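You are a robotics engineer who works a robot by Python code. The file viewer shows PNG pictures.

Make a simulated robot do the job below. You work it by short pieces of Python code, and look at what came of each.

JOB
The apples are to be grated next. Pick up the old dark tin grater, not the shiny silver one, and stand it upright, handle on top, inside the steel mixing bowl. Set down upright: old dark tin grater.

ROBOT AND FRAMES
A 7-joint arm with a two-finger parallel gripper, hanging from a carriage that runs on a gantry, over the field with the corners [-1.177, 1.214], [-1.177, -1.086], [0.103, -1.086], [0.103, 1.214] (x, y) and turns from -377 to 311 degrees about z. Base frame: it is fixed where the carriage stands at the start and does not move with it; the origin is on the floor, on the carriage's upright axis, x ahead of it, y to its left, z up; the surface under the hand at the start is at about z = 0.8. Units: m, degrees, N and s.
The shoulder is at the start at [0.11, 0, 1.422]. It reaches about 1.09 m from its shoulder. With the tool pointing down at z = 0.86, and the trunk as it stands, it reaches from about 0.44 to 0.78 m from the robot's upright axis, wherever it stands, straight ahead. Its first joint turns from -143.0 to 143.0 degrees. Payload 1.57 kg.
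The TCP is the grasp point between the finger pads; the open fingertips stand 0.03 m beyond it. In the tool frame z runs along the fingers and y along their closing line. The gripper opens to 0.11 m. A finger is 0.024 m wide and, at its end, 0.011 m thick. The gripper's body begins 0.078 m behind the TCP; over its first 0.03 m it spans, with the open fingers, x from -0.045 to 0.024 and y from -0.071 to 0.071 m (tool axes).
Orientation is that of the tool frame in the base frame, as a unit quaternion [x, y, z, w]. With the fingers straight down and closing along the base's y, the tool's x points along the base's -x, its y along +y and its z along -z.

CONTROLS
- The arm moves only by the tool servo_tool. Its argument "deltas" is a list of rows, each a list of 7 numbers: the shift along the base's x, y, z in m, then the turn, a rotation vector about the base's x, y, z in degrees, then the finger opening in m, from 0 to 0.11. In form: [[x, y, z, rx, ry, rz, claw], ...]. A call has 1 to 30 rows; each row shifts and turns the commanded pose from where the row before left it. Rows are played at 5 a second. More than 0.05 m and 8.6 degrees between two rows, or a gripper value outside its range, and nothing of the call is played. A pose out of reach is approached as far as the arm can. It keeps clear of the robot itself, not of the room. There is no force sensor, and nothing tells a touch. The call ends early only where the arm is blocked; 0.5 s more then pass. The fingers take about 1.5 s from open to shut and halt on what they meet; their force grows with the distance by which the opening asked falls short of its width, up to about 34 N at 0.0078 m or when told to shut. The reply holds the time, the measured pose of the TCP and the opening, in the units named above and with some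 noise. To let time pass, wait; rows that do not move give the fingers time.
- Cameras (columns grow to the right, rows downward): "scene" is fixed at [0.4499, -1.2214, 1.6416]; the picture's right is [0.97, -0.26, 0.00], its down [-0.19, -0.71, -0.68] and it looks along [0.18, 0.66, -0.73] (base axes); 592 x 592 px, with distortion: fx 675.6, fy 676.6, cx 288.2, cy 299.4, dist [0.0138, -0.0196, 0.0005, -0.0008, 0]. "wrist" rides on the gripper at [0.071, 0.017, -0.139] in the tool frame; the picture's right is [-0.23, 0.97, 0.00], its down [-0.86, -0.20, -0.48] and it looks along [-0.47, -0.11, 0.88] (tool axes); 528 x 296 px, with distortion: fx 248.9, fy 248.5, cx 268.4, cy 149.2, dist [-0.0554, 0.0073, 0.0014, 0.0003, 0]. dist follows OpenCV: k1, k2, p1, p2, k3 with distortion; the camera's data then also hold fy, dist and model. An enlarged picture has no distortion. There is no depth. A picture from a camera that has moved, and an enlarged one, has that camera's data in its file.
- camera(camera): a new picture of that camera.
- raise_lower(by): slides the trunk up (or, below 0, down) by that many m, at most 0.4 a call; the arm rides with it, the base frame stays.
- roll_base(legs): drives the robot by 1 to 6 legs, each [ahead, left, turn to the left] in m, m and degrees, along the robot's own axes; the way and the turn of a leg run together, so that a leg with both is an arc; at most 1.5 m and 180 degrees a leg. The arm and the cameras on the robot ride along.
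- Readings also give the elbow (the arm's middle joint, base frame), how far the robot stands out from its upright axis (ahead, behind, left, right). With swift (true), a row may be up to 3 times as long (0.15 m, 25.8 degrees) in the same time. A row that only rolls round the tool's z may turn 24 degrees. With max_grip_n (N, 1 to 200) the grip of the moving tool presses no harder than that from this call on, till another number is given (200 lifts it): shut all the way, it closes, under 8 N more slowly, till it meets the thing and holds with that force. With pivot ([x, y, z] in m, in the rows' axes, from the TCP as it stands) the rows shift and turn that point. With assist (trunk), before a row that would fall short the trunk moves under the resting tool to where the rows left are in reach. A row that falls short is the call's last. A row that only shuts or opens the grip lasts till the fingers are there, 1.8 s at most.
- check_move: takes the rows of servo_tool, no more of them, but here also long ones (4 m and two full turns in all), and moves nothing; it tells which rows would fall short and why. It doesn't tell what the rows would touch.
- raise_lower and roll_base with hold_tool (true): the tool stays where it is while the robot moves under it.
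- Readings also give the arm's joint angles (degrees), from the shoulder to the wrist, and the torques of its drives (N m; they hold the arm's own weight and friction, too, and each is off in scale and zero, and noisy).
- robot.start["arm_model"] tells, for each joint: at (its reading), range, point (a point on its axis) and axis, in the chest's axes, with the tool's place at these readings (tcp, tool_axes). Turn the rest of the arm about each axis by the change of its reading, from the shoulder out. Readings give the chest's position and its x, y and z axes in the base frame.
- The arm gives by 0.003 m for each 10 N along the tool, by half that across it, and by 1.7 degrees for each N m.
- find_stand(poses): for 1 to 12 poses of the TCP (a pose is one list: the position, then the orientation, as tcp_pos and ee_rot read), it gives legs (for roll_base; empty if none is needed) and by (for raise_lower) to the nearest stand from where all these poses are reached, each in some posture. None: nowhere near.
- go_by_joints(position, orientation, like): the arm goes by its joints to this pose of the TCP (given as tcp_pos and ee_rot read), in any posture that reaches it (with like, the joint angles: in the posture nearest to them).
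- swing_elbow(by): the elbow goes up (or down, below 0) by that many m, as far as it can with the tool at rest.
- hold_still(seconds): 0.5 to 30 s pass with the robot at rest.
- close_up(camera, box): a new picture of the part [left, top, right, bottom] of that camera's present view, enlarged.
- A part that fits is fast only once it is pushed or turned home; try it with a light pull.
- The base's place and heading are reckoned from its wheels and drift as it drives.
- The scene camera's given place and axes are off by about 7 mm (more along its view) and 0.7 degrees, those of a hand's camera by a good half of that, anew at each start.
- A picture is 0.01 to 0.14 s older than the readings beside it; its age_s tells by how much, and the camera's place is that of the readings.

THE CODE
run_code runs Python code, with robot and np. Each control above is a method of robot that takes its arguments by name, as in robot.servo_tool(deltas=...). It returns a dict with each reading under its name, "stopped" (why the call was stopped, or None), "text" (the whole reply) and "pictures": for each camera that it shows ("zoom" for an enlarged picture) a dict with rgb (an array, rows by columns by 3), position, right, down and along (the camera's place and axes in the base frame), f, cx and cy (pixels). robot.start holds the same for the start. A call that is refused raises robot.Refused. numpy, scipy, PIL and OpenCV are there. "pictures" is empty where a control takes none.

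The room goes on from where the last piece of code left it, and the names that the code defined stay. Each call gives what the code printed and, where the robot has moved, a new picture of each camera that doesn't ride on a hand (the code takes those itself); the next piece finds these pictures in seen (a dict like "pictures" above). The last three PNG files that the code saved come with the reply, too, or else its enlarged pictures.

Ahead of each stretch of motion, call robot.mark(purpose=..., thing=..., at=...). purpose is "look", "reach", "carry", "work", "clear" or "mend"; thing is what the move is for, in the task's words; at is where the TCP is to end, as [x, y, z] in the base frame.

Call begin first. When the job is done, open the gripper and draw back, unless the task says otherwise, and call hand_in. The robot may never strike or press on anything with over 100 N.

Request:
begin()

```text
The code runs in /workdir/runs/start0.
time_s: 0.0
tcp_pos: [0.7412, -0.2669, 1.1121]
ee_rot: [0.0, 1.0, 0.0, 0.0]
width: 0.1102
joint angles: [11.4, 37.2, 7.6, -2.0, -5.7, -34.3, -26.9]
joint torques: [0.18, 19.26, 0.1, 4.74, 0.08, 0.1, -0.13]
elbow: [0.546, -0.1674, 1.3955]
trunk travel left (down, up): [-0.275, 0.32]
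robot x, y, heading: [0.0011, -0.0032, -0.1]
stands out: [0.807, 0.14, 0.1, 0.337]
chest position: [0.0012, -0.0001, 1.3373]
chest axes: [[1.0, 0.0, 0.0], [0.0, 1.0, 0.0], [0.0, 0.0, 1.0]]
at 0 s; pictures: scene
```

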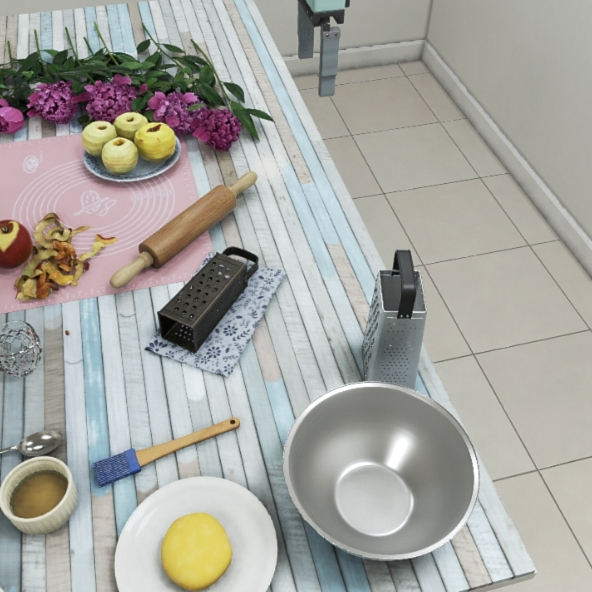

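```python
import numpy as np, cv2, json
from PIL import Image
print({k:(v if k not in('pictures',) else None) for k,v in robot.start.items()})
s=robot.camera(camera='scene')['pictures']['scene']
print({k:v for k,v in s.items() if k!='rgb'})
w=robot.camera(camera='wrist')['pictures']['wrist']
print({k:v for k,v in w.items() if k!='rgb'})
Image.fromarray(w['rgb']).resize((1056,592),Image.LANCZOS).save('w0.png')
z1=robot.close_up(camera='scene',box=[140,230,290,380])['pictures']['zoom']
print({k:v for k,v in z1.items() if k!='rgb'}, z1['rgb'].shape)
Image.fromarray(z1['rgb']).save('z1.png')
z2=robot.close_up(camera='scene',box=[260,330,500,570])['pictures']['zoom']
Image.fromarray(z2['rgb']).save('z2.png')
```

```text
{'stopped': None, 'text': 'time_s: 0.0\ntcp_pos: [0.7412, -0.2669, 1.1121]\nee_rot: [0.0, 1.0, 0.0, 0.0]\nwidth: 0.1102\njoint angles: [11.4, 37.2, 7.6, -2.0, -5.7, -34.3, -26.9]\njoint torques: [0.18, 19.26, 0.1, 4.74, 0.08, 0.1, -0.13]\nelbow: [0.546, -0.1674, 1.3955]\ntrunk travel left (down, up): [-0.275, 0.32]\nrobot x, y, heading: [0.0011, -0.0032, -0.1]\nstands out: [0.807, 0.14, 0.1, 0.337]\nchest position: [0.0012, -0.0001, 1.3373]\nchest axes: [[1.0, 0.0, 0.0], [0.0, 1.0, 0.0], [0.0, 0.0, 1.0]]', 'time_s': 0.0, 'tcp_pos': [0.7412, -0.2669, 1.1121], 'ee_rot': [0.0, 1.0, 0.0, 0.0], 'width': 0.1102, 'joint angles': [11.4, 37.2, 7.6, -2.0, -5.7, -34.3, -26.9], 'joint torques': [0.18, 19.26, 0.1, 4.74, 0.08, 0.1, -0.13], 'elbow': [0.546, -0.1674, 1.3955], 'trunk travel left (down, up)': [-0.275, 0.32], 'robot x, y, heading': [0.0011, -0.0032, -0.1], 'stands out': [0.807, 0.14, 0.1, 0.337], 'chest position': [0.0012, -0.0001, 1.3373], 'chest axes': [[1.0, 0.0, 0.0], [0.0, 1.0, 0.0], [0.0, 0.0, 1.0]], 'pictures': None, 'arm_model': {'at': [11.42, 37.21, 7.64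, -2.0, -5.72, -34.3, -26.94], 'range': [[-141.0, 141.0], [-24.0, 37.0], [-36.0, 36.0], [-17.0, 37.0], [-164.0, 164.0], [-39.0, 39.0], [-172.0, 172.0]], 'point': [[0.11, 0.0, 0.085], [0.2101, -0.0202, -0.0694], [0.3266, -0.0526, -0.0215], [0.5465, -0.1669, 0.0583], [0.6032, -0.1957, 0.0728], [0.7413, -0.2659, 0.0084], [0.7413, -0.2659, -0.0516]], 'axis': [[0.0, 0.0, -1.0], [-0.594, -2.9406, 0.0], [0.7227, -0.146, -1.8591], [-1.7242, -3.5884, -0.3885], [0.869, -0.4417, 0.2231], [-1.3593, -2.6744, 0.0001], [0.0, 0.0, -1.0]], 'slides': [False, False, False, False, False, False, False], 'tcp': [0.7413, -0.2659, -0.2246], 'tool_axes': [[-1.0, 0.0, 0.0], [0.0, 1.0, 0.0], [0.0, 0.0, -1.0]]}}
{'position': array([ 0.4499, -1.2214,  1.6416]), 'right': array([ 0.9656, -0.2601,  0.    ]), 'down': array([-0.191 , -0.709 , -0.6789]), 'along': array([ 0.1766,  0.6555, -0.7342]), 'f': 675.6, 'cx': 288.2, 'cy': 299.4, 'fy': 676.6, 'dist': array([ 0.0138, -0.0196,  0.0005, -0.0008,  0.    ]), 'model': 'radial', 'age_s': 0.072}
{'position': array([ 0.6703, -0.2483,  1.2505]), 'right': array([2.281e-01, 9.736e-01, 3.000e-04]), 'down': array([ 0.8547, -0.2004,  0.4788]), 'along': array([ 0.4662, -0.109 , -0.8779]), 'f': 248.9, 'cx': 268.4, 'cy': 149.2, 'fy': 248.5, 'dist': array([-0.0554,  0.0073,  0.0014,  0.0003,  0.    ]), 'model': 'radial', 'age_s': 0.053}
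{'position': array([ 0.4499, -1.2214,  1.6416]), 'right': array([ 0.9656, -0.2601,  0.    ]), 'down': array([-0.191 , -0.709 , -0.6789]), 'along': array([ 0.1766,  0.6555, -0.7342]), 'f': 2668.2, 'cx': 584.7, 'cy': 273.9, 'age_s': 0.072} (592, 592, 3)
at 0 s; pictures: w0.png, z1.png, z2.png
```

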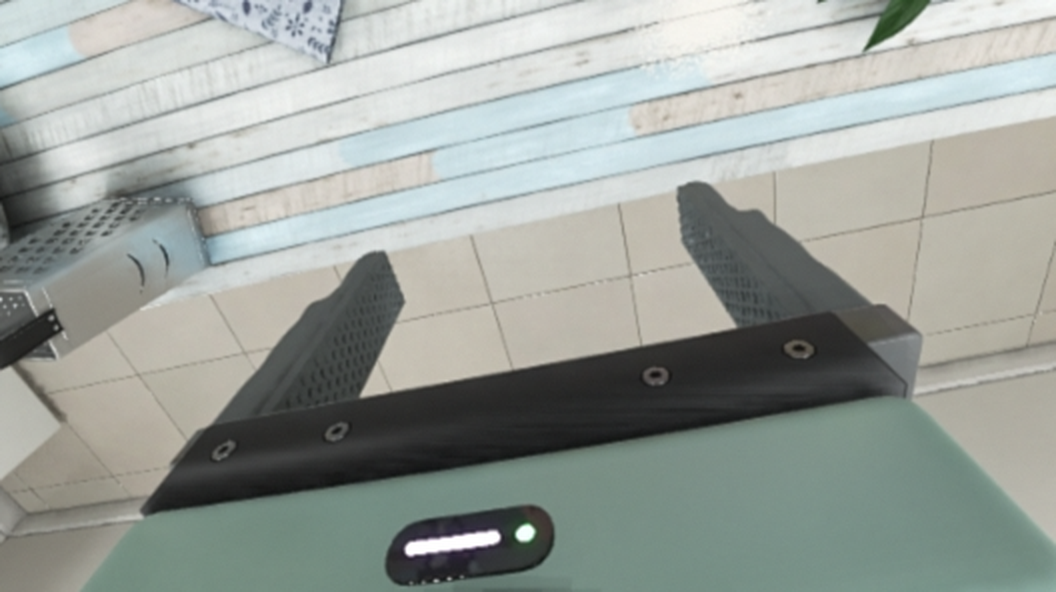

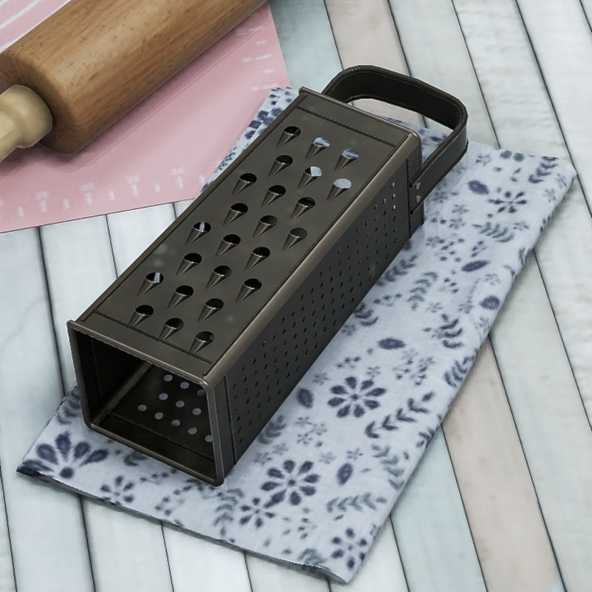

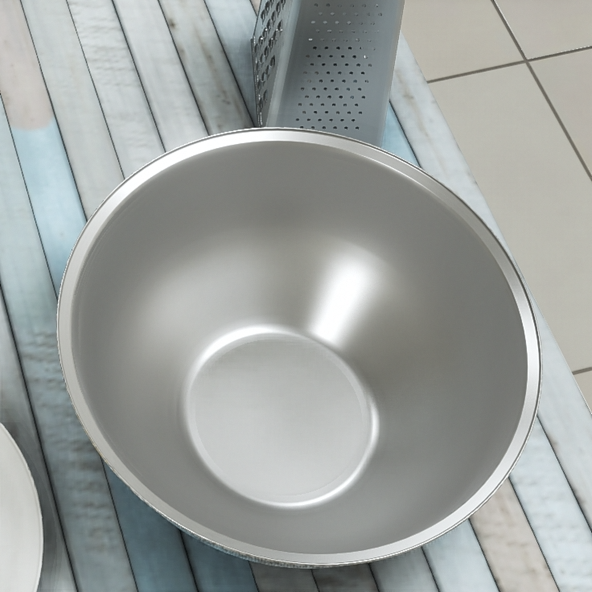

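```python
from scipy.spatial.transform import Rotation as Rot
from scipy.optimize import least_squares
np.set_printoptions(precision=4,suppress=True)
def ray(c,u,v):
    fy=c.get('fy',c['f'])
    if c.get('dist') is not None:
        K=np.array([[c['f'],0,c['cx']],[0,fy,c['cy']],[0,0,1]])
        x,y=cv2.undistortPoints(np.array([[[u,v]]],float),K,np.array(c['dist'],float))[0,0]
    else:
        x,y=(u-c['cx'])/c['f'],(v-c['cy'])/fy
    d=c['right']*x+c['down']*y+c['along']
    return np.array(c['position']),d/np.linalg.norm(d)
def onz(c,u,v,z):
    o,d=ray(c,u,v); return o+d*(z-o[2])/d[2]
def proj(c,P):
    P=np.atleast_2d(P)-c['position']
    X=np.stack([P@c['right'],P@c['down'],P@c['along']],1)
    K=np.array([[c['f'],0,c['cx']],[0,c.get('fy',c['f']),c['cy']],[0,0,1]])
    return cv2.projectPoints(X,np.zeros(3),np.zeros(3),K,np.array(c.get('dist',np.zeros(5)),float))[0][:,0]
def tri(*obs):
    A=np.zeros((3,3));b=np.zeros(3);rs=[]
    for c,u,v in obs:
        o,d=ray(c,u,v);M=np.eye(3)-np.outer(d,d);A+=M;b+=M@o;rs.append((o,M))
    p=np.linalg.solve(A,b)
    return p,[round(np.linalg.norm(M@(p-o)),4) for o,M in rs]
print(tri((z1,576,172),(w,329/2,63/2)))
for n,p in dict(BL=(88,425),BR=(219,485),topR=(423,222),c1=(17,470),c2=(346,583),c3=(576,172)).items():
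    print(n,onz(z1,*p,0.803))
for z in(0.85,0.86,0.87):
  print(z,[onz(z1,*p,z) for p in [(68,322),(211,384),(417,134),(301,88)]])
print('corner',onz(s,535,572,0.8))
z3=robot.close_up(camera='scene',box=[190,230,290,330])['pictures']['zoom']
Image.fromarray(z3['rgb']).resize((1184,1184),Image.LANCZOS).save('z3.png')
z4=robot.close_up(camera='scene',box=[140,270,240,370])['pictures']['zoom']
Image.fromarray(z4['rgb']).resize((1184,1184),Image.LANCZOS).save('z4.png')
z5=robot.close_up(camera='scene',box=[320,240,480,400])['pictures']['zoom']
Image.fromarray(z5['rgb']).save('z5.png')
```

```text
(array([ 0.6569, -0.4189,  0.8109]), [np.float64(0.0051), np.float64(0.0051)])
BL [ 0.4347 -0.501   0.803 ]
BR [ 0.4809 -0.5455  0.803 ]
topR [ 0.5916 -0.4246  0.803 ]
c1 [ 0.404  -0.5169  0.803 ]
c2 [ 0.5201 -0.6059  0.803 ]
c3 [ 0.6639 -0.4122  0.803 ]
0.85 [array([ 0.4352, -0.4864,  0.85  ]), array([ 0.4847, -0.5332,  0.85  ]), array([ 0.5926, -0.418 ,  0.85  ]), array([ 0.5504, -0.3772,  0.85  ])]
0.86 [array([ 0.4354, -0.4957,  0.86  ]), array([ 0.4842, -0.5419,  0.86  ]), array([ 0.5908, -0.4281,  0.86  ]), array([ 0.5492, -0.3879,  0.86  ])]
0.87 [array([ 0.4356, -0.5049,  0.87  ]), array([ 0.4838, -0.5506,  0.87  ]), array([ 0.589 , -0.4383,  0.87  ]), array([ 0.5479, -0.3985,  0.87  ])]
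corner [ 0.8277 -0.991   0.8   ]
at 0 s; pictures: z3.png, z4.png, z5.png
```

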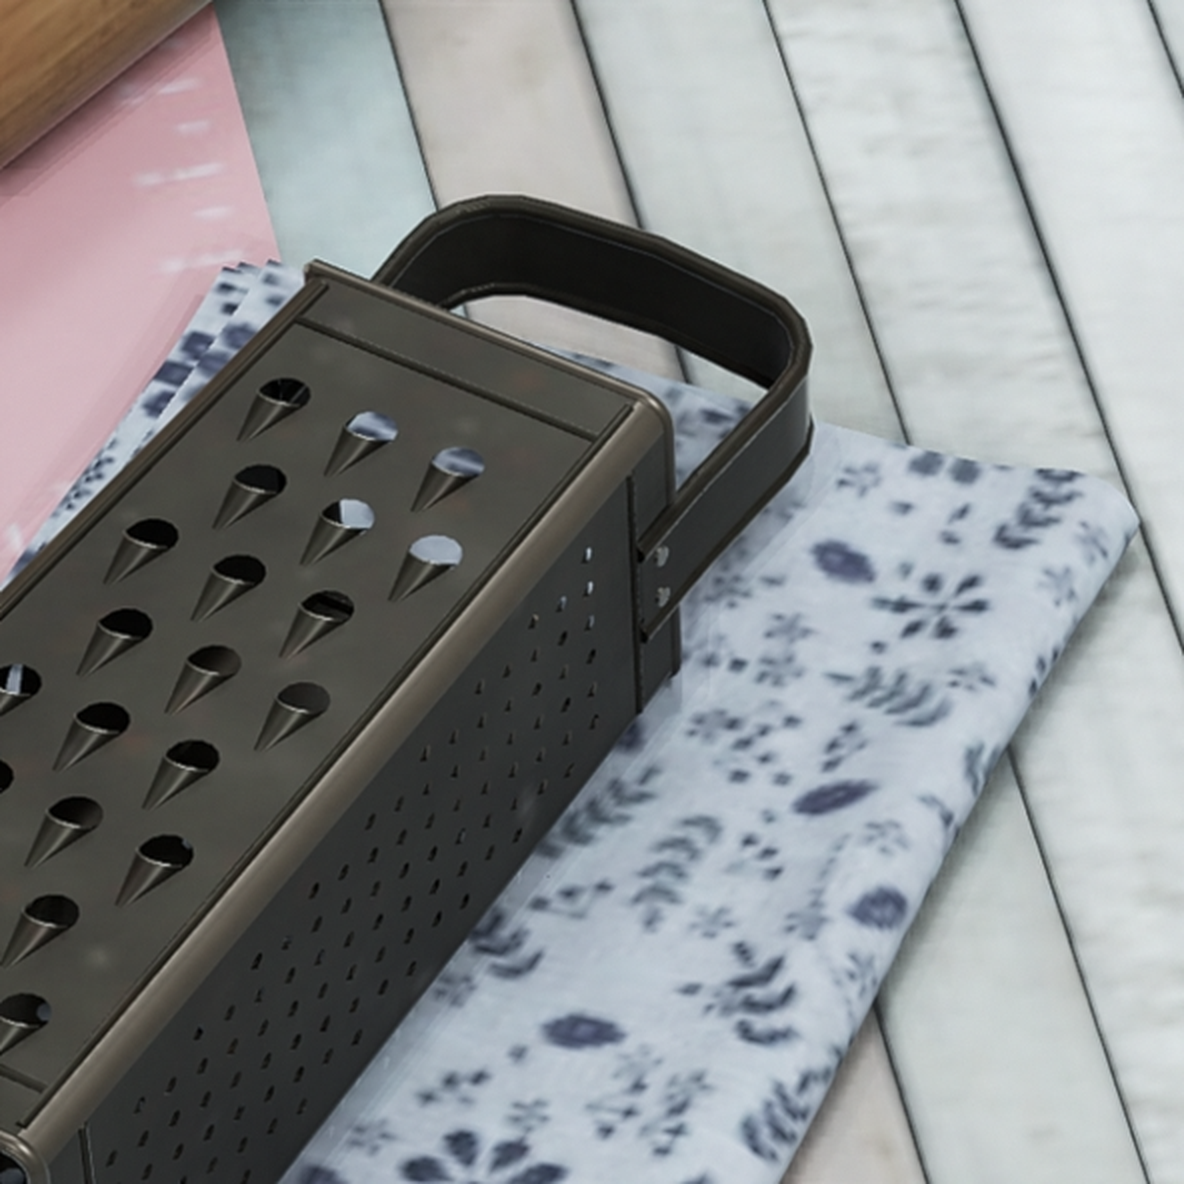

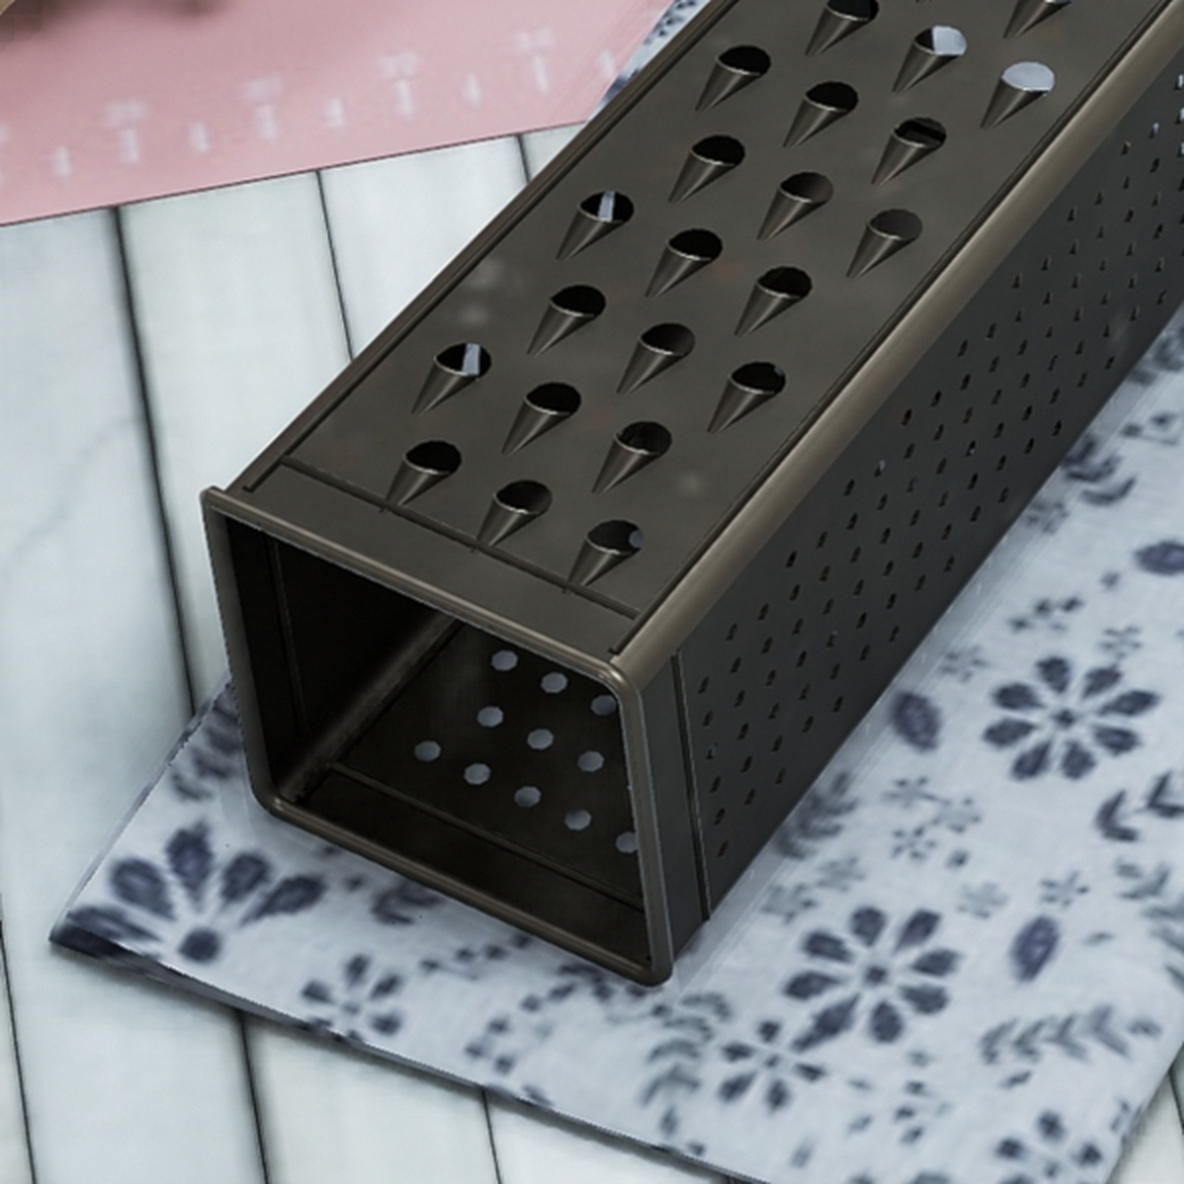

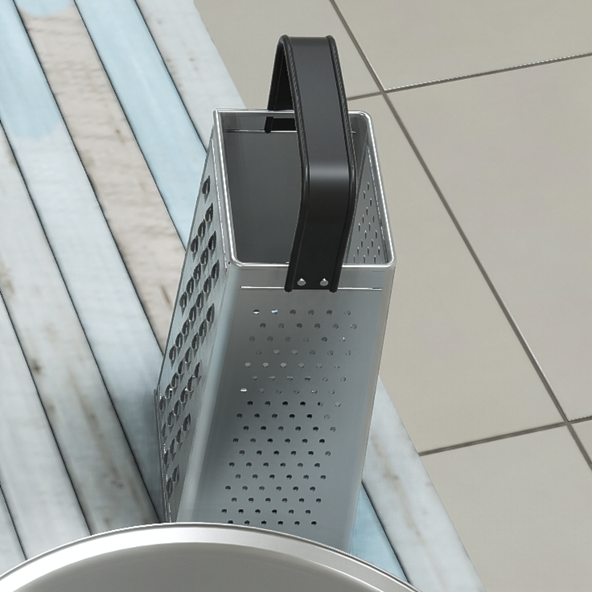

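```python
def up2(p): return ((p[0]+0.5)/2-0.5,(p[1]+0.5)/2-0.5)
ZC=0.804
def grater_frame(x,y,yaw,D,d,H,zc=ZC):
    # origin: centre of base; axes: a (long), l (left), n (upper face normal)
    tilt=np.arctan((D-d)/2/H)
    ah=np.array([np.cos(yaw),np.sin(yaw),0]); l=np.array([-np.sin(yaw),np.cos(yaw),0]); Z=np.array([0,0,1.])
    a=ah*np.cos(tilt)-Z*np.sin(tilt); n=np.cross(a,l)
    o=np.array([x,y,zc+D/2*np.cos(tilt)])
    return o,a,l,n
obs=[(z4,up2((203,490)),(0,1,1)),(z4,up2((630,680)),(0,-1,1)),(z4,up2((662,990)),(0,-1,-1)),(z4,up2((258,808)),(0,1,-1)),
     (z3,up2((308,260)),(1,1,1)),(z3,up2((668,400)),(1,-1,1)),(z3,up2((682,680)),(1,-1,-1))]
def res(p):
    x,y,yaw,W,D,w_,d,H=p
    o,a,l,n=grater_frame(x,y,yaw,D,d,H);r=[]
    for c,uv,(t,sl,sn) in obs:
        P=o+a*H*t+l*sl*(W if t==0 else w_)/2+n*sn*(D if t==0 else d)/2
        r+=list(proj(c,P)[0]-uv)
    return r
f=least_squares(res,[0.458,-0.523,0.8,0.07,0.058,0.06,0.05,0.163]);print(f.x,np.degrees(f.x[2]),np.array(f.fun))
G=f.x
o,a,l,n=grater_frame(G[0],G[1],G[2],G[4],G[6],G[7])
hp=onz(z3,*up2((665,245)),0.838);print('handle',hp,(hp-o)@a,(hp-o)@l)
# bowl
rim=[(57,330),(62,280),(90,220),(140,170),(200,138),(270,127),(340,137),(420,168),(485,225),(525,290),(541,370),(530,430),(500,487),(440,537),(380,559),(310,568),(240,556),(170,521),(110,468),(70,395)]
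flo=[(193,410),(205,365),(235,342),(272,333),(320,345),(355,378),(371,425),(360,467),(330,494),(290,503),(240,489),(205,452)]
def circ(c,pts,z):
    P=np.array([onz(c,*p,z)[:2] for p in pts])
    f=least_squares(lambda q:np.linalg.norm(P-q[:2],axis=1)-q[2],[*P.mean(0),0.1]);return f.x,np.abs(f.fun).max()
print('floor',circ(z2,flo,0.803))
for z in(0.88,0.89,0.9,0.91,0.92):print(z,circ(z2,rim,z))
print('silver',tri((z5,216,112),(w,50/2,288/2)), onz(z5,155,392,0.8),[onz(z5,*p,0.97) for p in[(216,112),(368,112),(394,264),(232,264)]])
print('pin',onz(s,250,178,0.83),onz(s,117,281,0.83),onz(s,236,200,0.83),onz(s,160,266,0.81))
```

```text
[ 0.4585 -0.5248  0.8107  0.0661  0.0626  0.0597  0.0553  0.1621] 46.450860631131675 [-1.4207  1.184  -2.5691 -1.2342  2.8796  0.2772  0.9418 -0.5422  0.1032
  0.3735  0.4082  0.2667 -0.1638 -0.2935]
handle [ 0.6027 -0.3738  0.838 ] 0.20869210743575867 -0.0005645435903006618
floor (array([ 0.6685, -0.8491,  0.0484]), np.float64(0.0010967743144331757))
0.88 (array([ 0.6725, -0.8395,  0.1227]), np.float64(0.001521907716286311))
0.89 (array([ 0.6696, -0.8446,  0.1211]), np.float64(0.0015019246846601914))
0.9 (array([ 0.6667, -0.8496,  0.1195]), np.float64(0.0014819416529539692))
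0.91 (array([ 0.6637, -0.8546,  0.1179]), np.float64(0.001461958621317247))
0.92 (array([ 0.6608, -0.8596,  0.1163]), np.float64(0.0014419755896159792))
silver (array([ 0.7428, -0.6015,  0.9694]), [np.float64(0.0058), np.float64(0.0058)]) [ 0.7396 -0.5981  0.8   ] [array([ 0.7488, -0.6008,  0.97  ]), array([ 0.8047, -0.6159,  0.97  ]), array([ 0.7837, -0.6906,  0.97  ]), array([ 0.7274, -0.6754,  0.97  ])]
pin [ 0.657  -0.1647  0.83  ] [ 0.379  -0.3816  0.83  ] [ 0.6163 -0.224   0.83  ] [ 0.4534 -0.3434  0.81  ]
at 0 s; pictures: none, as the robot has not moved
```

```python
Z=np.array([0,0,1.])
def Rtool(head_deg,pitch_deg):
    # pitch 0: straight down; +: fingers lean toward heading; camera on the side opposite to the heading
    return Rot.from_euler('z',head_deg,degrees=True)*Rot.from_euler('y',-pitch_deg,degrees=True)*Rot.from_quat([0,1,0,0])
def pose(p,R): return [float(x) for x in list(p)+list(R.as_quat())]
Rg=Rtool(46.5,-44); pg=o+a*0.128+n*0.008
print(pg,Rg.as_matrix())
B=np.array([0.668,-0.848,0.803])
for hd in(20,0,-20,-45):
    Rp=Rtool(hd,47); pp=B+[0,0,0.128]
    r=robot.find_stand(poses=[pose(pg,Rg),pose(pg-Rg.apply([0,0,0.1]),Rg),pose(pg+[0,0,0.12],Rg),pose(pp,Rp),pose(pp+[0,0,0.14],Rp)])
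    print(hd,r['text'])
AM=robot.start['arm_model']
def fk(q,chest):
    R=Rot.identity();t=np.zeros(3);pts=[]
    for i in range(7):
        p=np.array(AM['point'][i]);ax=np.array(AM['axis'][i])
        pts.append(R.apply(p)+t+chest)
        Ri=Rot.from_rotvec(ax*np.radians(q[i]-AM['at'][i]))
        t=R.apply(p-Ri.apply(p))+t;R=R*Ri
    return R.apply(AM['tcp'])+t+chest,R*Rot.from_matrix(np.array(AM['tool_axes']).T),np.array(pts)
rng=np.array(AM['range'])
def ik(p,R,chest,q0):
    q0=np.clip(q0,rng[:,0]+.01,rng[:,1]-.01);sc=np.linalg.norm(AM['axis'],axis=1)
    def rs(q):
        P,Rr,_=fk(q,chest)
        return np.r_[(P-p)*1000,np.degrees((Rr*R.inv()).as_rotvec())*3,(q-q0)*sc*0.01]
    f=least_squares(rs,q0,bounds=(rng[:,0],rng[:,1]));return f.x,np.linalg.norm(f.fun[:6])
for ch in([0,-0.2,1.337],[0,-0.2,1.2],[0.05,-0.2,1.2],[0,-0.3,1.25],[0,-0.3,1.337]):
    ch=np.array(ch);q,e=ik(pg,Rg,ch,np.array(AM['at']));print(ch,'pick',q.round(0),round(e,1),fk(q,ch)[2][3])
    for hd in(0,-30):
        q2,e=ik(B+[0,0,0.128],Rtool(hd,47),ch,q);q3,e3=ik(B+[0,0,0.27],Rtool(hd,47),ch,q2);print('   place',hd,q2.round(0),round(e,1),q3.round(0),round(e3,1))
```

```text
[ 0.5468 -0.4319  0.8404] [[-0.4952 -0.7254 -0.4782]
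 [-0.5218  0.6884 -0.5039]
 [ 0.6947  0.     -0.7193]]
20 legs: [[0.0, -0.45, 0.0]]
by: -0.1
0 legs: [[0.0, -0.375, 0.0]]
by: 0.0
-20 legs: [[0.0, -0.375, 0.0]]
by: 0.0
-45 legs: [[0.0998, -0.2999, 0.0]]
by: 0.1
[ 0.    -0.2    1.337] pick [  0.  28.   4. -11. -35. -24. -34.] 0.0 [ 0.5956 -0.246   1.212 ]
   place 0 [ 56.  25.   4.   5.  42. -21. -67.] 46.9 [ 57.  29.   4.   5.  41. -26. -61.] 28.7
   place -30 [ 53.  25.   3.   6.  25. -18. -33.] 6.7 [ 60.  33.  -3.  -1.  23. -17. -31.] 0.0
[ 0.  -0.2  1.2] pick [  8.  35.  -3. -16. -32. -25. -32.] 0.0 [ 0.5895 -0.2543  1.2127]
   place 0 [ 57.  29.   4.   5.  41. -26. -61.] 29.0 [ 56.  33.   5.   5.  39. -29. -54.] 31.6
   place -30 [ 50.  33.   5.  -2.  26. -17. -40.] 0.0 [ 50.  36.   5.   0.  19. -23. -30.] 0.0
[ 0.05 -0.2   1.2 ] pick [-19.  36.  22. -17. -57. -24. -31.] 0.0 [ 0.6064 -0.2502  1.2164]
   place 0 [ 60.  29.   5.   4.  43. -28. -65.] 13.2 [ 60.  34.   5.   4.  41. -31. -57.] 16.7
   place -30 [ 35.  34.  20.  -3.  31. -19. -57.] 0.0 [ 30.  37.  22.   2.  18. -26. -44.] 0.0
[ 0.   -0.3   1.25] pick [ -0.  33.  -4. -15. -26. -25. -24.] 0.0 [ 0.5981 -0.2751  1.2203]
   place 0 [ 45.  32.  12.  -5.  47. -21. -87.] 0.0 [ 36.  37.  17.  -4.  33. -26. -74.] 0.0
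   place -30 [ 18.  34.  28.  -6.  36. -14. -68.] 0.0 [  3.  37.  34.   3.  13. -25. -46.] 0.0
[ 0.    -0.3    1.337] pick [ -5.  28.   0. -12. -29. -25. -25.] 0.0 [ 0.5984 -0.2711  1.2196]
   place 0 [ 48.  27.   9.  -2.  51. -21. -85.] 0.0 [ 46.  34.  11.  -6.  43. -21. -83.] 0.0
   place -30 [ 70.  30. -15.  -5.  18.  -8. -24.] 0.0 [ 74.  37. -18.  -7.  28. -11. -21.] 0.0
at 0 s; pictures: scene
```

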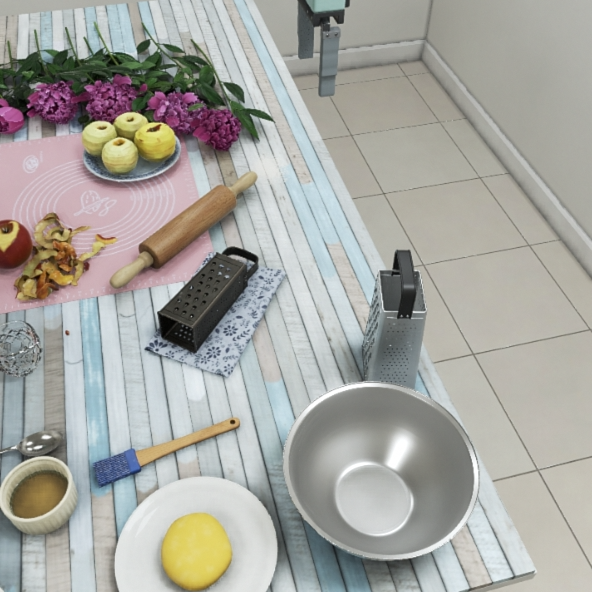

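```python
from scipy.spatial.transform import Slerp
def rows_from(ps,Rs,ws):
    return [[*map(float,ps[i+1]-ps[i]),*map(float,np.degrees((Rs[i+1]*Rs[i].inv()).as_rotvec())),float(ws[i+1])] for i in range(len(ps)-1)]
def bez(P,t):
    P=[np.array(p,float) for p in P]
    while len(P)>1:P=[(1-t)*P[i]+t*P[i+1] for i in range(len(P)-1)]
    return P[0]
def ease(N,k=0.6):
    t=np.linspace(0,1,N+1);return (1-k)*t+k*(0.5-0.5*np.cos(np.pi*t))
def mx(rows):
    r=np.array(rows);return np.linalg.norm(r[:,:3],axis=1).max().round(3),np.linalg.norm(r[:,3:6],axis=1).max().round(1)
p0=np.array(robot.start['tcp_pos']);R0=Rot.from_quat(robot.start['ee_rot'])
tg=Rg.apply([0,0,1]);pre=pg-tg*0.11
ts=ease(12)
ps=[bez([p0,pre-tg*0.08,pre],t) for t in ts];Rs=[Slerp([0,1],Rot.concatenate([R0,Rg]))(t) for t in ts]
rowsA=rows_from(ps,Rs,np.full(13,0.11));print(mx(rowsA),pre)
print(robot.check_move(deltas=rowsA+[[*map(float,tg*0.11/3),0,0,0,0.11]]*3+[[0,0,0.04,0,0,0,0.11]]*3)['text'])
ch=np.array([0,0,1.337]);q=np.array(AM['at'])
for p,R in list(zip(ps,Rs))[2::2]+[(pg,Rg)]:
    q,e=ik(p,R,ch,q);print(p,q.round(0),round(e,1))
qg=q
# carry preview
for hd,end in((0,[0.62,-0.43,1.07]),(-15,[0.62,-0.46,1.07]),(10,[0.6,-0.42,1.07])):
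    q=qg;print('head',hd)
    for t in np.linspace(0,1,7)[1:]:
        p=bez([pg,pg+[0,0,0.2],end],t);R=Rtool(46.5+(hd-46.5)*t,-44+91*t)
        q,e=ik(p,R,ch,q);print(p,q.round(0),round(e,1))
    q,e=ik(np.array(end)-[0,0,0.14],R,ch,q);print('down',q.round(0),round(e,1))
```

```text
(np.float64(0.031), np.float64(7.0)) [ 0.5993 -0.3765  0.9195]
every row is in reach
[ 0.7198 -0.2814  1.0841] [ 12.  37.   7.  -3.  -9. -34. -32.] 0.0
[ 0.6877 -0.3038  1.0418] [ 13.  35.   6.  -4. -14. -33. -39.] 0.0
[ 0.6539 -0.3289  0.9964] [ 14.  33.   5.  -4. -21. -32. -46.] 0.0
[ 0.6263 -0.3513  0.9583] [ 15.  32.   3.  -4. -28. -31. -52.] 0.0
[ 0.6083 -0.3675  0.9327] [ 15.  30.   2.  -4. -35. -31. -56.] 0.0
[ 0.5993 -0.3765  0.9195] [ 15.  29.   2.  -4. -39. -30. -58.] 0.0
[ 0.5468 -0.4319  0.8404] [ 21.  25.   1.  -3. -41. -28. -59.] 0.0
head 0
[ 0.5488 -0.4318  0.9023] [ 23.  31.   5.  -7. -28. -26. -63.] 0.0
[ 0.5549 -0.4317  0.9548] [ 26.  34.   8.  -8. -17. -25. -68.] 0.0
[ 0.5651 -0.4314  0.9978] [ 27.  37.  13.  -9.  -8. -24. -73.] 0.0
[ 0.5793 -0.4311  1.0313] [  3.  37.  34.  -1.  -3. -31. -85.] 0.0
[ 0.5976 -0.4306  1.0554] [  5.  37.  36.  -1.  11. -31. -84.] 14.2
[ 0.62 -0.43  1.07] [ 12.  37.  36.  -5.  28. -26. -92.] 30.1
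down [  13.   31.   36.  -10.   55.  -20. -119.] 0.0
head -15
[ 0.5488 -0.4327  0.9023] [ 24.  30.   5.  -6. -28. -27. -62.] 0.0
[ 0.5549 -0.435   0.9548] [ 27.  34.   8.  -8. -17. -26. -64.] 0.0
[ 0.5651 -0.4389  0.9978] [ 29.  37.  12.  -9.  -7. -24. -65.] 0.0
[ 0.5793 -0.4444  1.0313] [  3.  37.  34.  -1.  -3. -30. -75.] 0.0
[ 0.5976 -0.4514  1.0554] [  4.  37.  36.  -1.   9. -29. -72.] 17.4
[ 0.62 -0.46  1.07] [ 10.  37.  36.  -5.  25. -23. -78.] 38.0
down [  14.   31.   36.  -13.   68.  -15. -125.] 0.0
head 10
[ 0.5482 -0.4316  0.9023] [ 23.  31.   5.  -7. -29. -25. -63.] 0.0
[ 0.5527 -0.4306  0.9548] [ 26.  35.   8.  -9. -18. -24. -70.] 0.0
[ 0.5601 -0.4289  0.9978] [ 17.  37.  21.  -7. -13. -26. -82.] 0.0
[ 0.5704 -0.4266  1.0313] [  3.  37.  34.  -1.  -3. -31. -92.] 0.0
[ 0.5837 -0.4236  1.0554] [  6.  37.  36.  -1.  11. -32. -92.] 12.8
[ 0.6  -0.42  1.07] [  14.   37.   36.   -5.   27.  -29. -100.] 25.2
down [  14.   30.   36.   -9.   50.  -24. -121.] 0.0
at 0 s; pictures: scene
```

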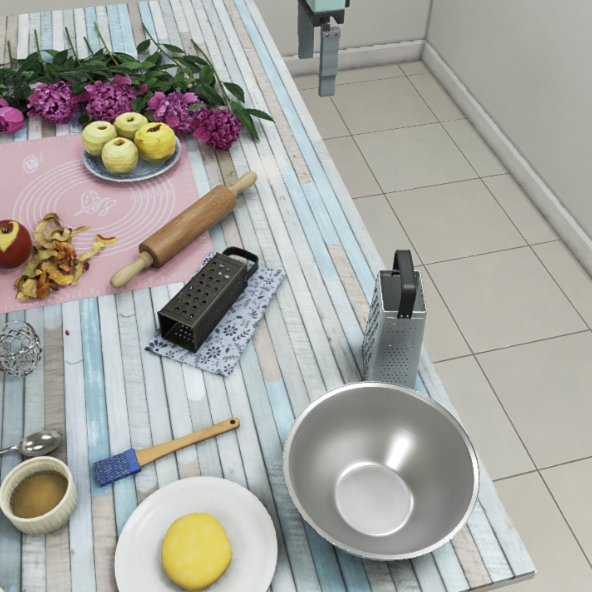

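```python
for hd,end in((-30,[0.60,-0.60,1.06]),(-40,[0.60,-0.60,1.06]),(-20,[0.60,-0.58,1.06]),(-30,[0.60,-0.64,1.06])):
    q=qg;print('head',hd,end)
    end=np.array(end);cp=[];cR=[]
    for t in np.linspace(0,1,9):
        p=bez([pg,pg+[0,0,0.16],end+[-0.03,0.08,0],end],t);s_=np.clip((t-0.1)/0.9,0,1);R=Rtool(46.5+(hd-46.5)*s_,-44+91*s_)
        cp.append(p);cR.append(R)
        q,e=ik(p,R,ch,q)
        if t>0.4:print(p,q.round(0),round(e,1))
    q,e=ik(end-[0,0,0.13],R,ch,q);print('down',q.round(0),round(e,1))
    allp=[p0,pre]+cp+[end-[0,0,0.13],end-[0,0,0.13]-R.apply([0,0,0.12])];allR=[R0,Rg]+cR+[R,R]
    print(robot.check_move(deltas=rows_from(allp,allR,np.full(len(allp),0.11)))['text'])
```

```text
head -30 [0.6, -0.6, 1.06]
[ 0.5621 -0.4859  1.0102] [ 32.  35.   9.  -5.  -8. -29. -63.] 0.0
[ 0.57   -0.5117  1.0327] [ 34.  36.  13.  -5.   0. -28. -61.] 0.0
[ 0.579  -0.54    1.0482] [ 33.  37.  17.  -6.   7. -24. -60.] 0.0
[ 0.5891 -0.5698  1.0571] [ 30.  37.  22.  -6.  16. -20. -62.] 0.0
[ 0.6  -0.6   1.06] [ 24.  36.  29.  -6.  30. -16. -70.] 0.0
down [ 25.  28.  28.  -4.  57. -16. -81.] 0.0
every row is in reach
head -40 [0.6, -0.6, 1.06]
[ 0.5621 -0.4859  1.0102] [ 32.  35.  10.  -4.  -8. -30. -59.] 0.0
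[ 0.57   -0.5117  1.0327] [ 32.  36.  14.  -5.  -1. -27. -55.] 0.0
[ 0.579  -0.54    1.0482] [ 28.  37.  21.  -5.   4. -24. -53.] 0.0
[ 0.5891 -0.5698  1.0571] [ 20.  37.  28.  -4.   9. -21. -53.] 0.0
[ 0.6  -0.6   1.06] [ 14.  36.  33.  -4.  20. -16. -54.] 0.0
down [ 17.  27.  31.  -3.  52. -15. -64.] 0.0
every row is in reach
head -20 [0.6, -0.58, 1.06]
[ 0.5621 -0.4759  1.0102] [ 32.  36.  10.  -6.  -9. -28. -66.] 0.0
[ 0.57   -0.498   1.0327] [ 34.  37.  13.  -6.  -0. -27. -66.] 0.0
[ 0.579  -0.5231  1.0482] [ 30.  37.  20.  -5.   7. -25. -68.] 0.0
[ 0.5891 -0.5507  1.0571] [ 28.  37.  24.  -6.  17. -22. -71.] 0.0
[ 0.6  -0.58  1.06] [ 24.  36.  30.  -6.  32. -19. -79.] 0.0
down [ 27.  28.  28.  -5.  58. -19. -91.] 0.0
every row is in reach
head -30 [0.6, -0.64, 1.06]
[ 0.5621 -0.5059  1.0102] [ 35.  34.   8.  -3.  -7. -31. -64.] 0.0
[ 0.57   -0.539   1.0327] [ 38.  35.  10.  -2.   3. -30. -61.] 0.0
[ 0.579  -0.5737  1.0482] [ 38.  35.  14.  -3.  11. -27. -58.] 0.0
[ 0.5891 -0.6081  1.0571] [ 36.  35.  19.  -3.  20. -23. -59.] 0.0
[ 0.6  -0.64  1.06] [ 31.  34.  24.  -3.  32. -19. -63.] 0.0
down [ 36.  27.  20.  -2.  50. -17. -69.] 0.0
every row is in reach
at 0 s; pictures: scene
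```

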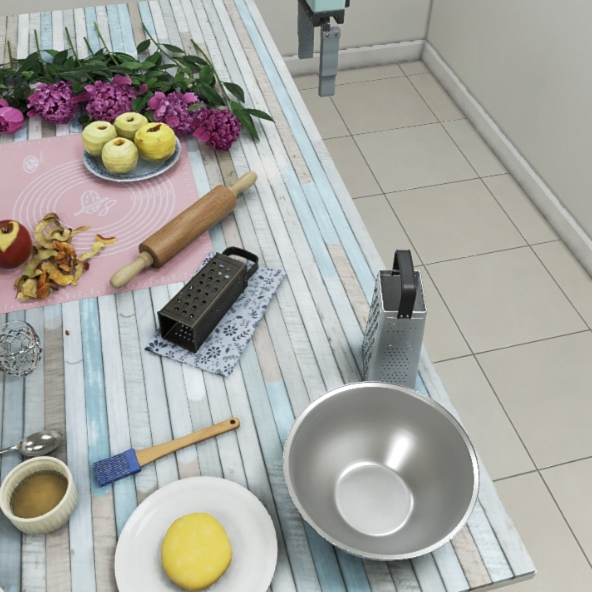

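```python
robot.mark(purpose='reach',thing='old dark tin grater',at=[float(x) for x in pg])
r=robot.servo_tool(deltas=rowsA);print(r['text'])
w1=robot.camera(camera='wrist')['pictures']['wrist']
s1=robot.camera(camera='scene')['pictures']['scene']
def model_pts(o,a,l,n,W,D,w_,d,H):
    return np.array([o+a*H*t+l*sl*(W if t==0 else w_)/2+n*sn*(D if t==0 else d)/2 for t in(0,1) for sl,sn in((1,1),(-1,1),(-1,-1),(1,-1))])
def overlay(c,pts,name,k=2,extra=None):
    im=cv2.resize(c['rgb'],None,fx=k,fy=k,interpolation=cv2.INTER_CUBIC).copy()
    uv=((proj(c,pts)+0.5)*k-0.5).round().astype(int)
    for i,j in[(0,1),(1,2),(2,3),(3,0),(4,5),(5,6),(6,7),(7,4),(0,4),(1,5),(2,6),(3,7)]:
        cv2.line(im,tuple(map(int,uv[i])),tuple(map(int,uv[j])),(255,0,0),1)
    if extra is not None:
        for p in ((proj(c,extra)+0.5)*k-0.5).round().astype(int):cv2.circle(im,tuple(map(int,p)),2,(0,255,0),-1)
    Image.fromarray(im).save(name)
MP=model_pts(o,a,l,n,*G[3:])
overlay(w1,MP,'w1.png')
print(proj(w1,MP))
```

```text
time_s: 3.0
tcp_pos: [0.5997, -0.3757, 0.9196]
ee_rot: [-0.365, 0.853, -0.148, -0.342]
width: 0.1102
joint angles: [16.0, 30.7, 1.6, -5.6, -39.3, -30.3, -58.5]
joint torques: [-0.08, 19.51, 1.45, 3.99, -1.31, -0.41, -0.13]
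elbow: [0.5636, -0.1473, 1.2288]
joints allow a turn about the tool's z of: [240.0, -110.0]
trunk travel left (down, up): [-0.275, 0.32]
robot x, y, heading: [0.0011, -0.0032, -0.1]
stands out: [0.766, 0.14, 0.1, 0.442]
chest position: [-0.0004, -0.0015, 1.3396]
chest axes: [[1.0, 0.0, 0.0], [0.0, 1.0, 0.0], [0.0, 0.0, 1.0]]
[[273.9125 -25.7319]
 [215.6028  -9.4211]
 [232.0003  28.636 ]
 [280.2855  16.0225]
 [302.5723 112.4413]
 [238.9665 126.3992]
 [251.9343 141.5173]
 [303.6959 130.5724]]
at 3 s; pictures: scene, w1.png
```

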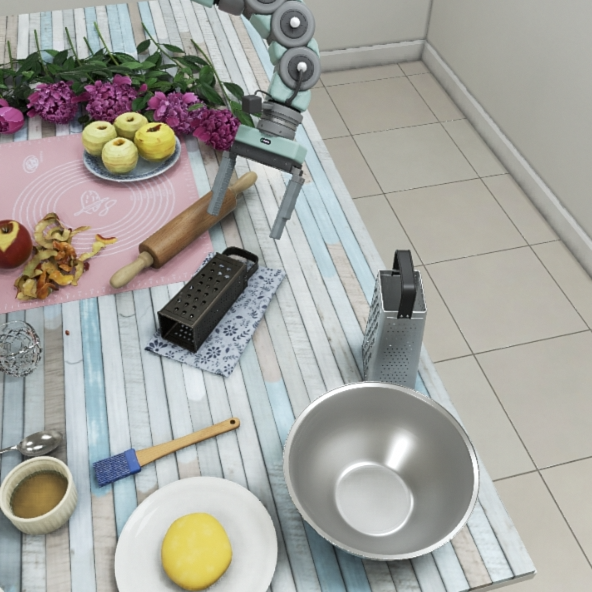

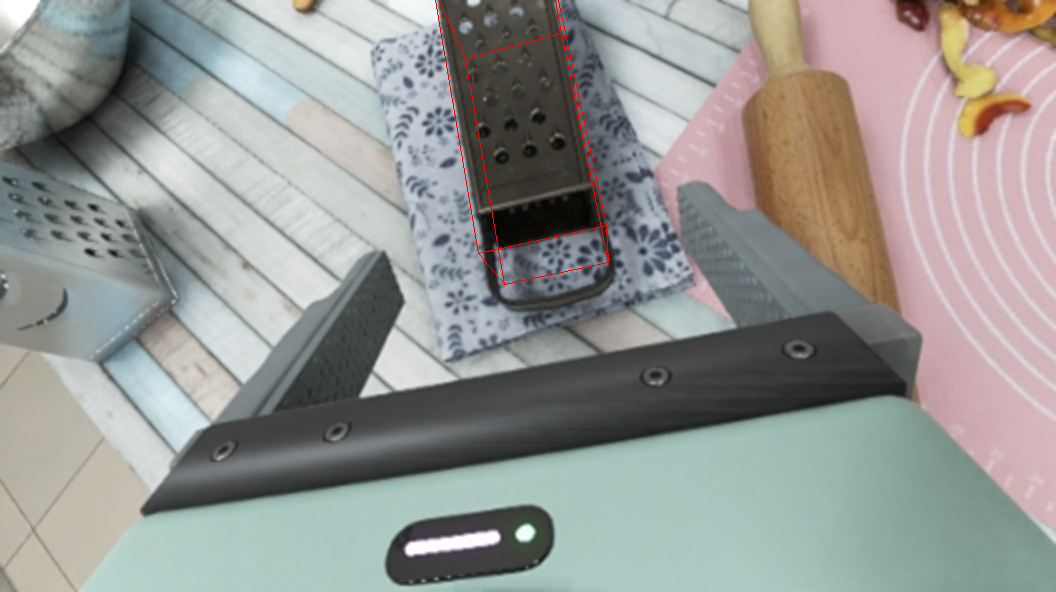

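```python
def zoom(cam,box,name,k=1):
    z=robot.close_up(camera=cam,box=box)['pictures']['zoom']
    im=Image.fromarray(z['rgb'])
    if k!=1: im=im.resize((im.width*k,im.height*k),Image.LANCZOS)
    im.save(name);print(name,z['rgb'].shape,z['f'],z['cx'],z['cy']);return z
wz1=zoom('wrist',[175,0,365,190],'wz1.png',3)
sz1=zoom('scene',[190,110,330,250],'sz1.png',2)
wz2=zoom('wrist',[0,0,190,190],'wz2.png',3)
r1=r
```

```text
wz1.png (296, 528, 3) 377.4 261.5 233.7
sz1.png (592, 592, 3) 2858.1 414.9 800.1
wz2.png (296, 528, 3) 358.0 420.1 234.2
at 3 s; pictures: wz1.png, sz1.png, wz2.png
```

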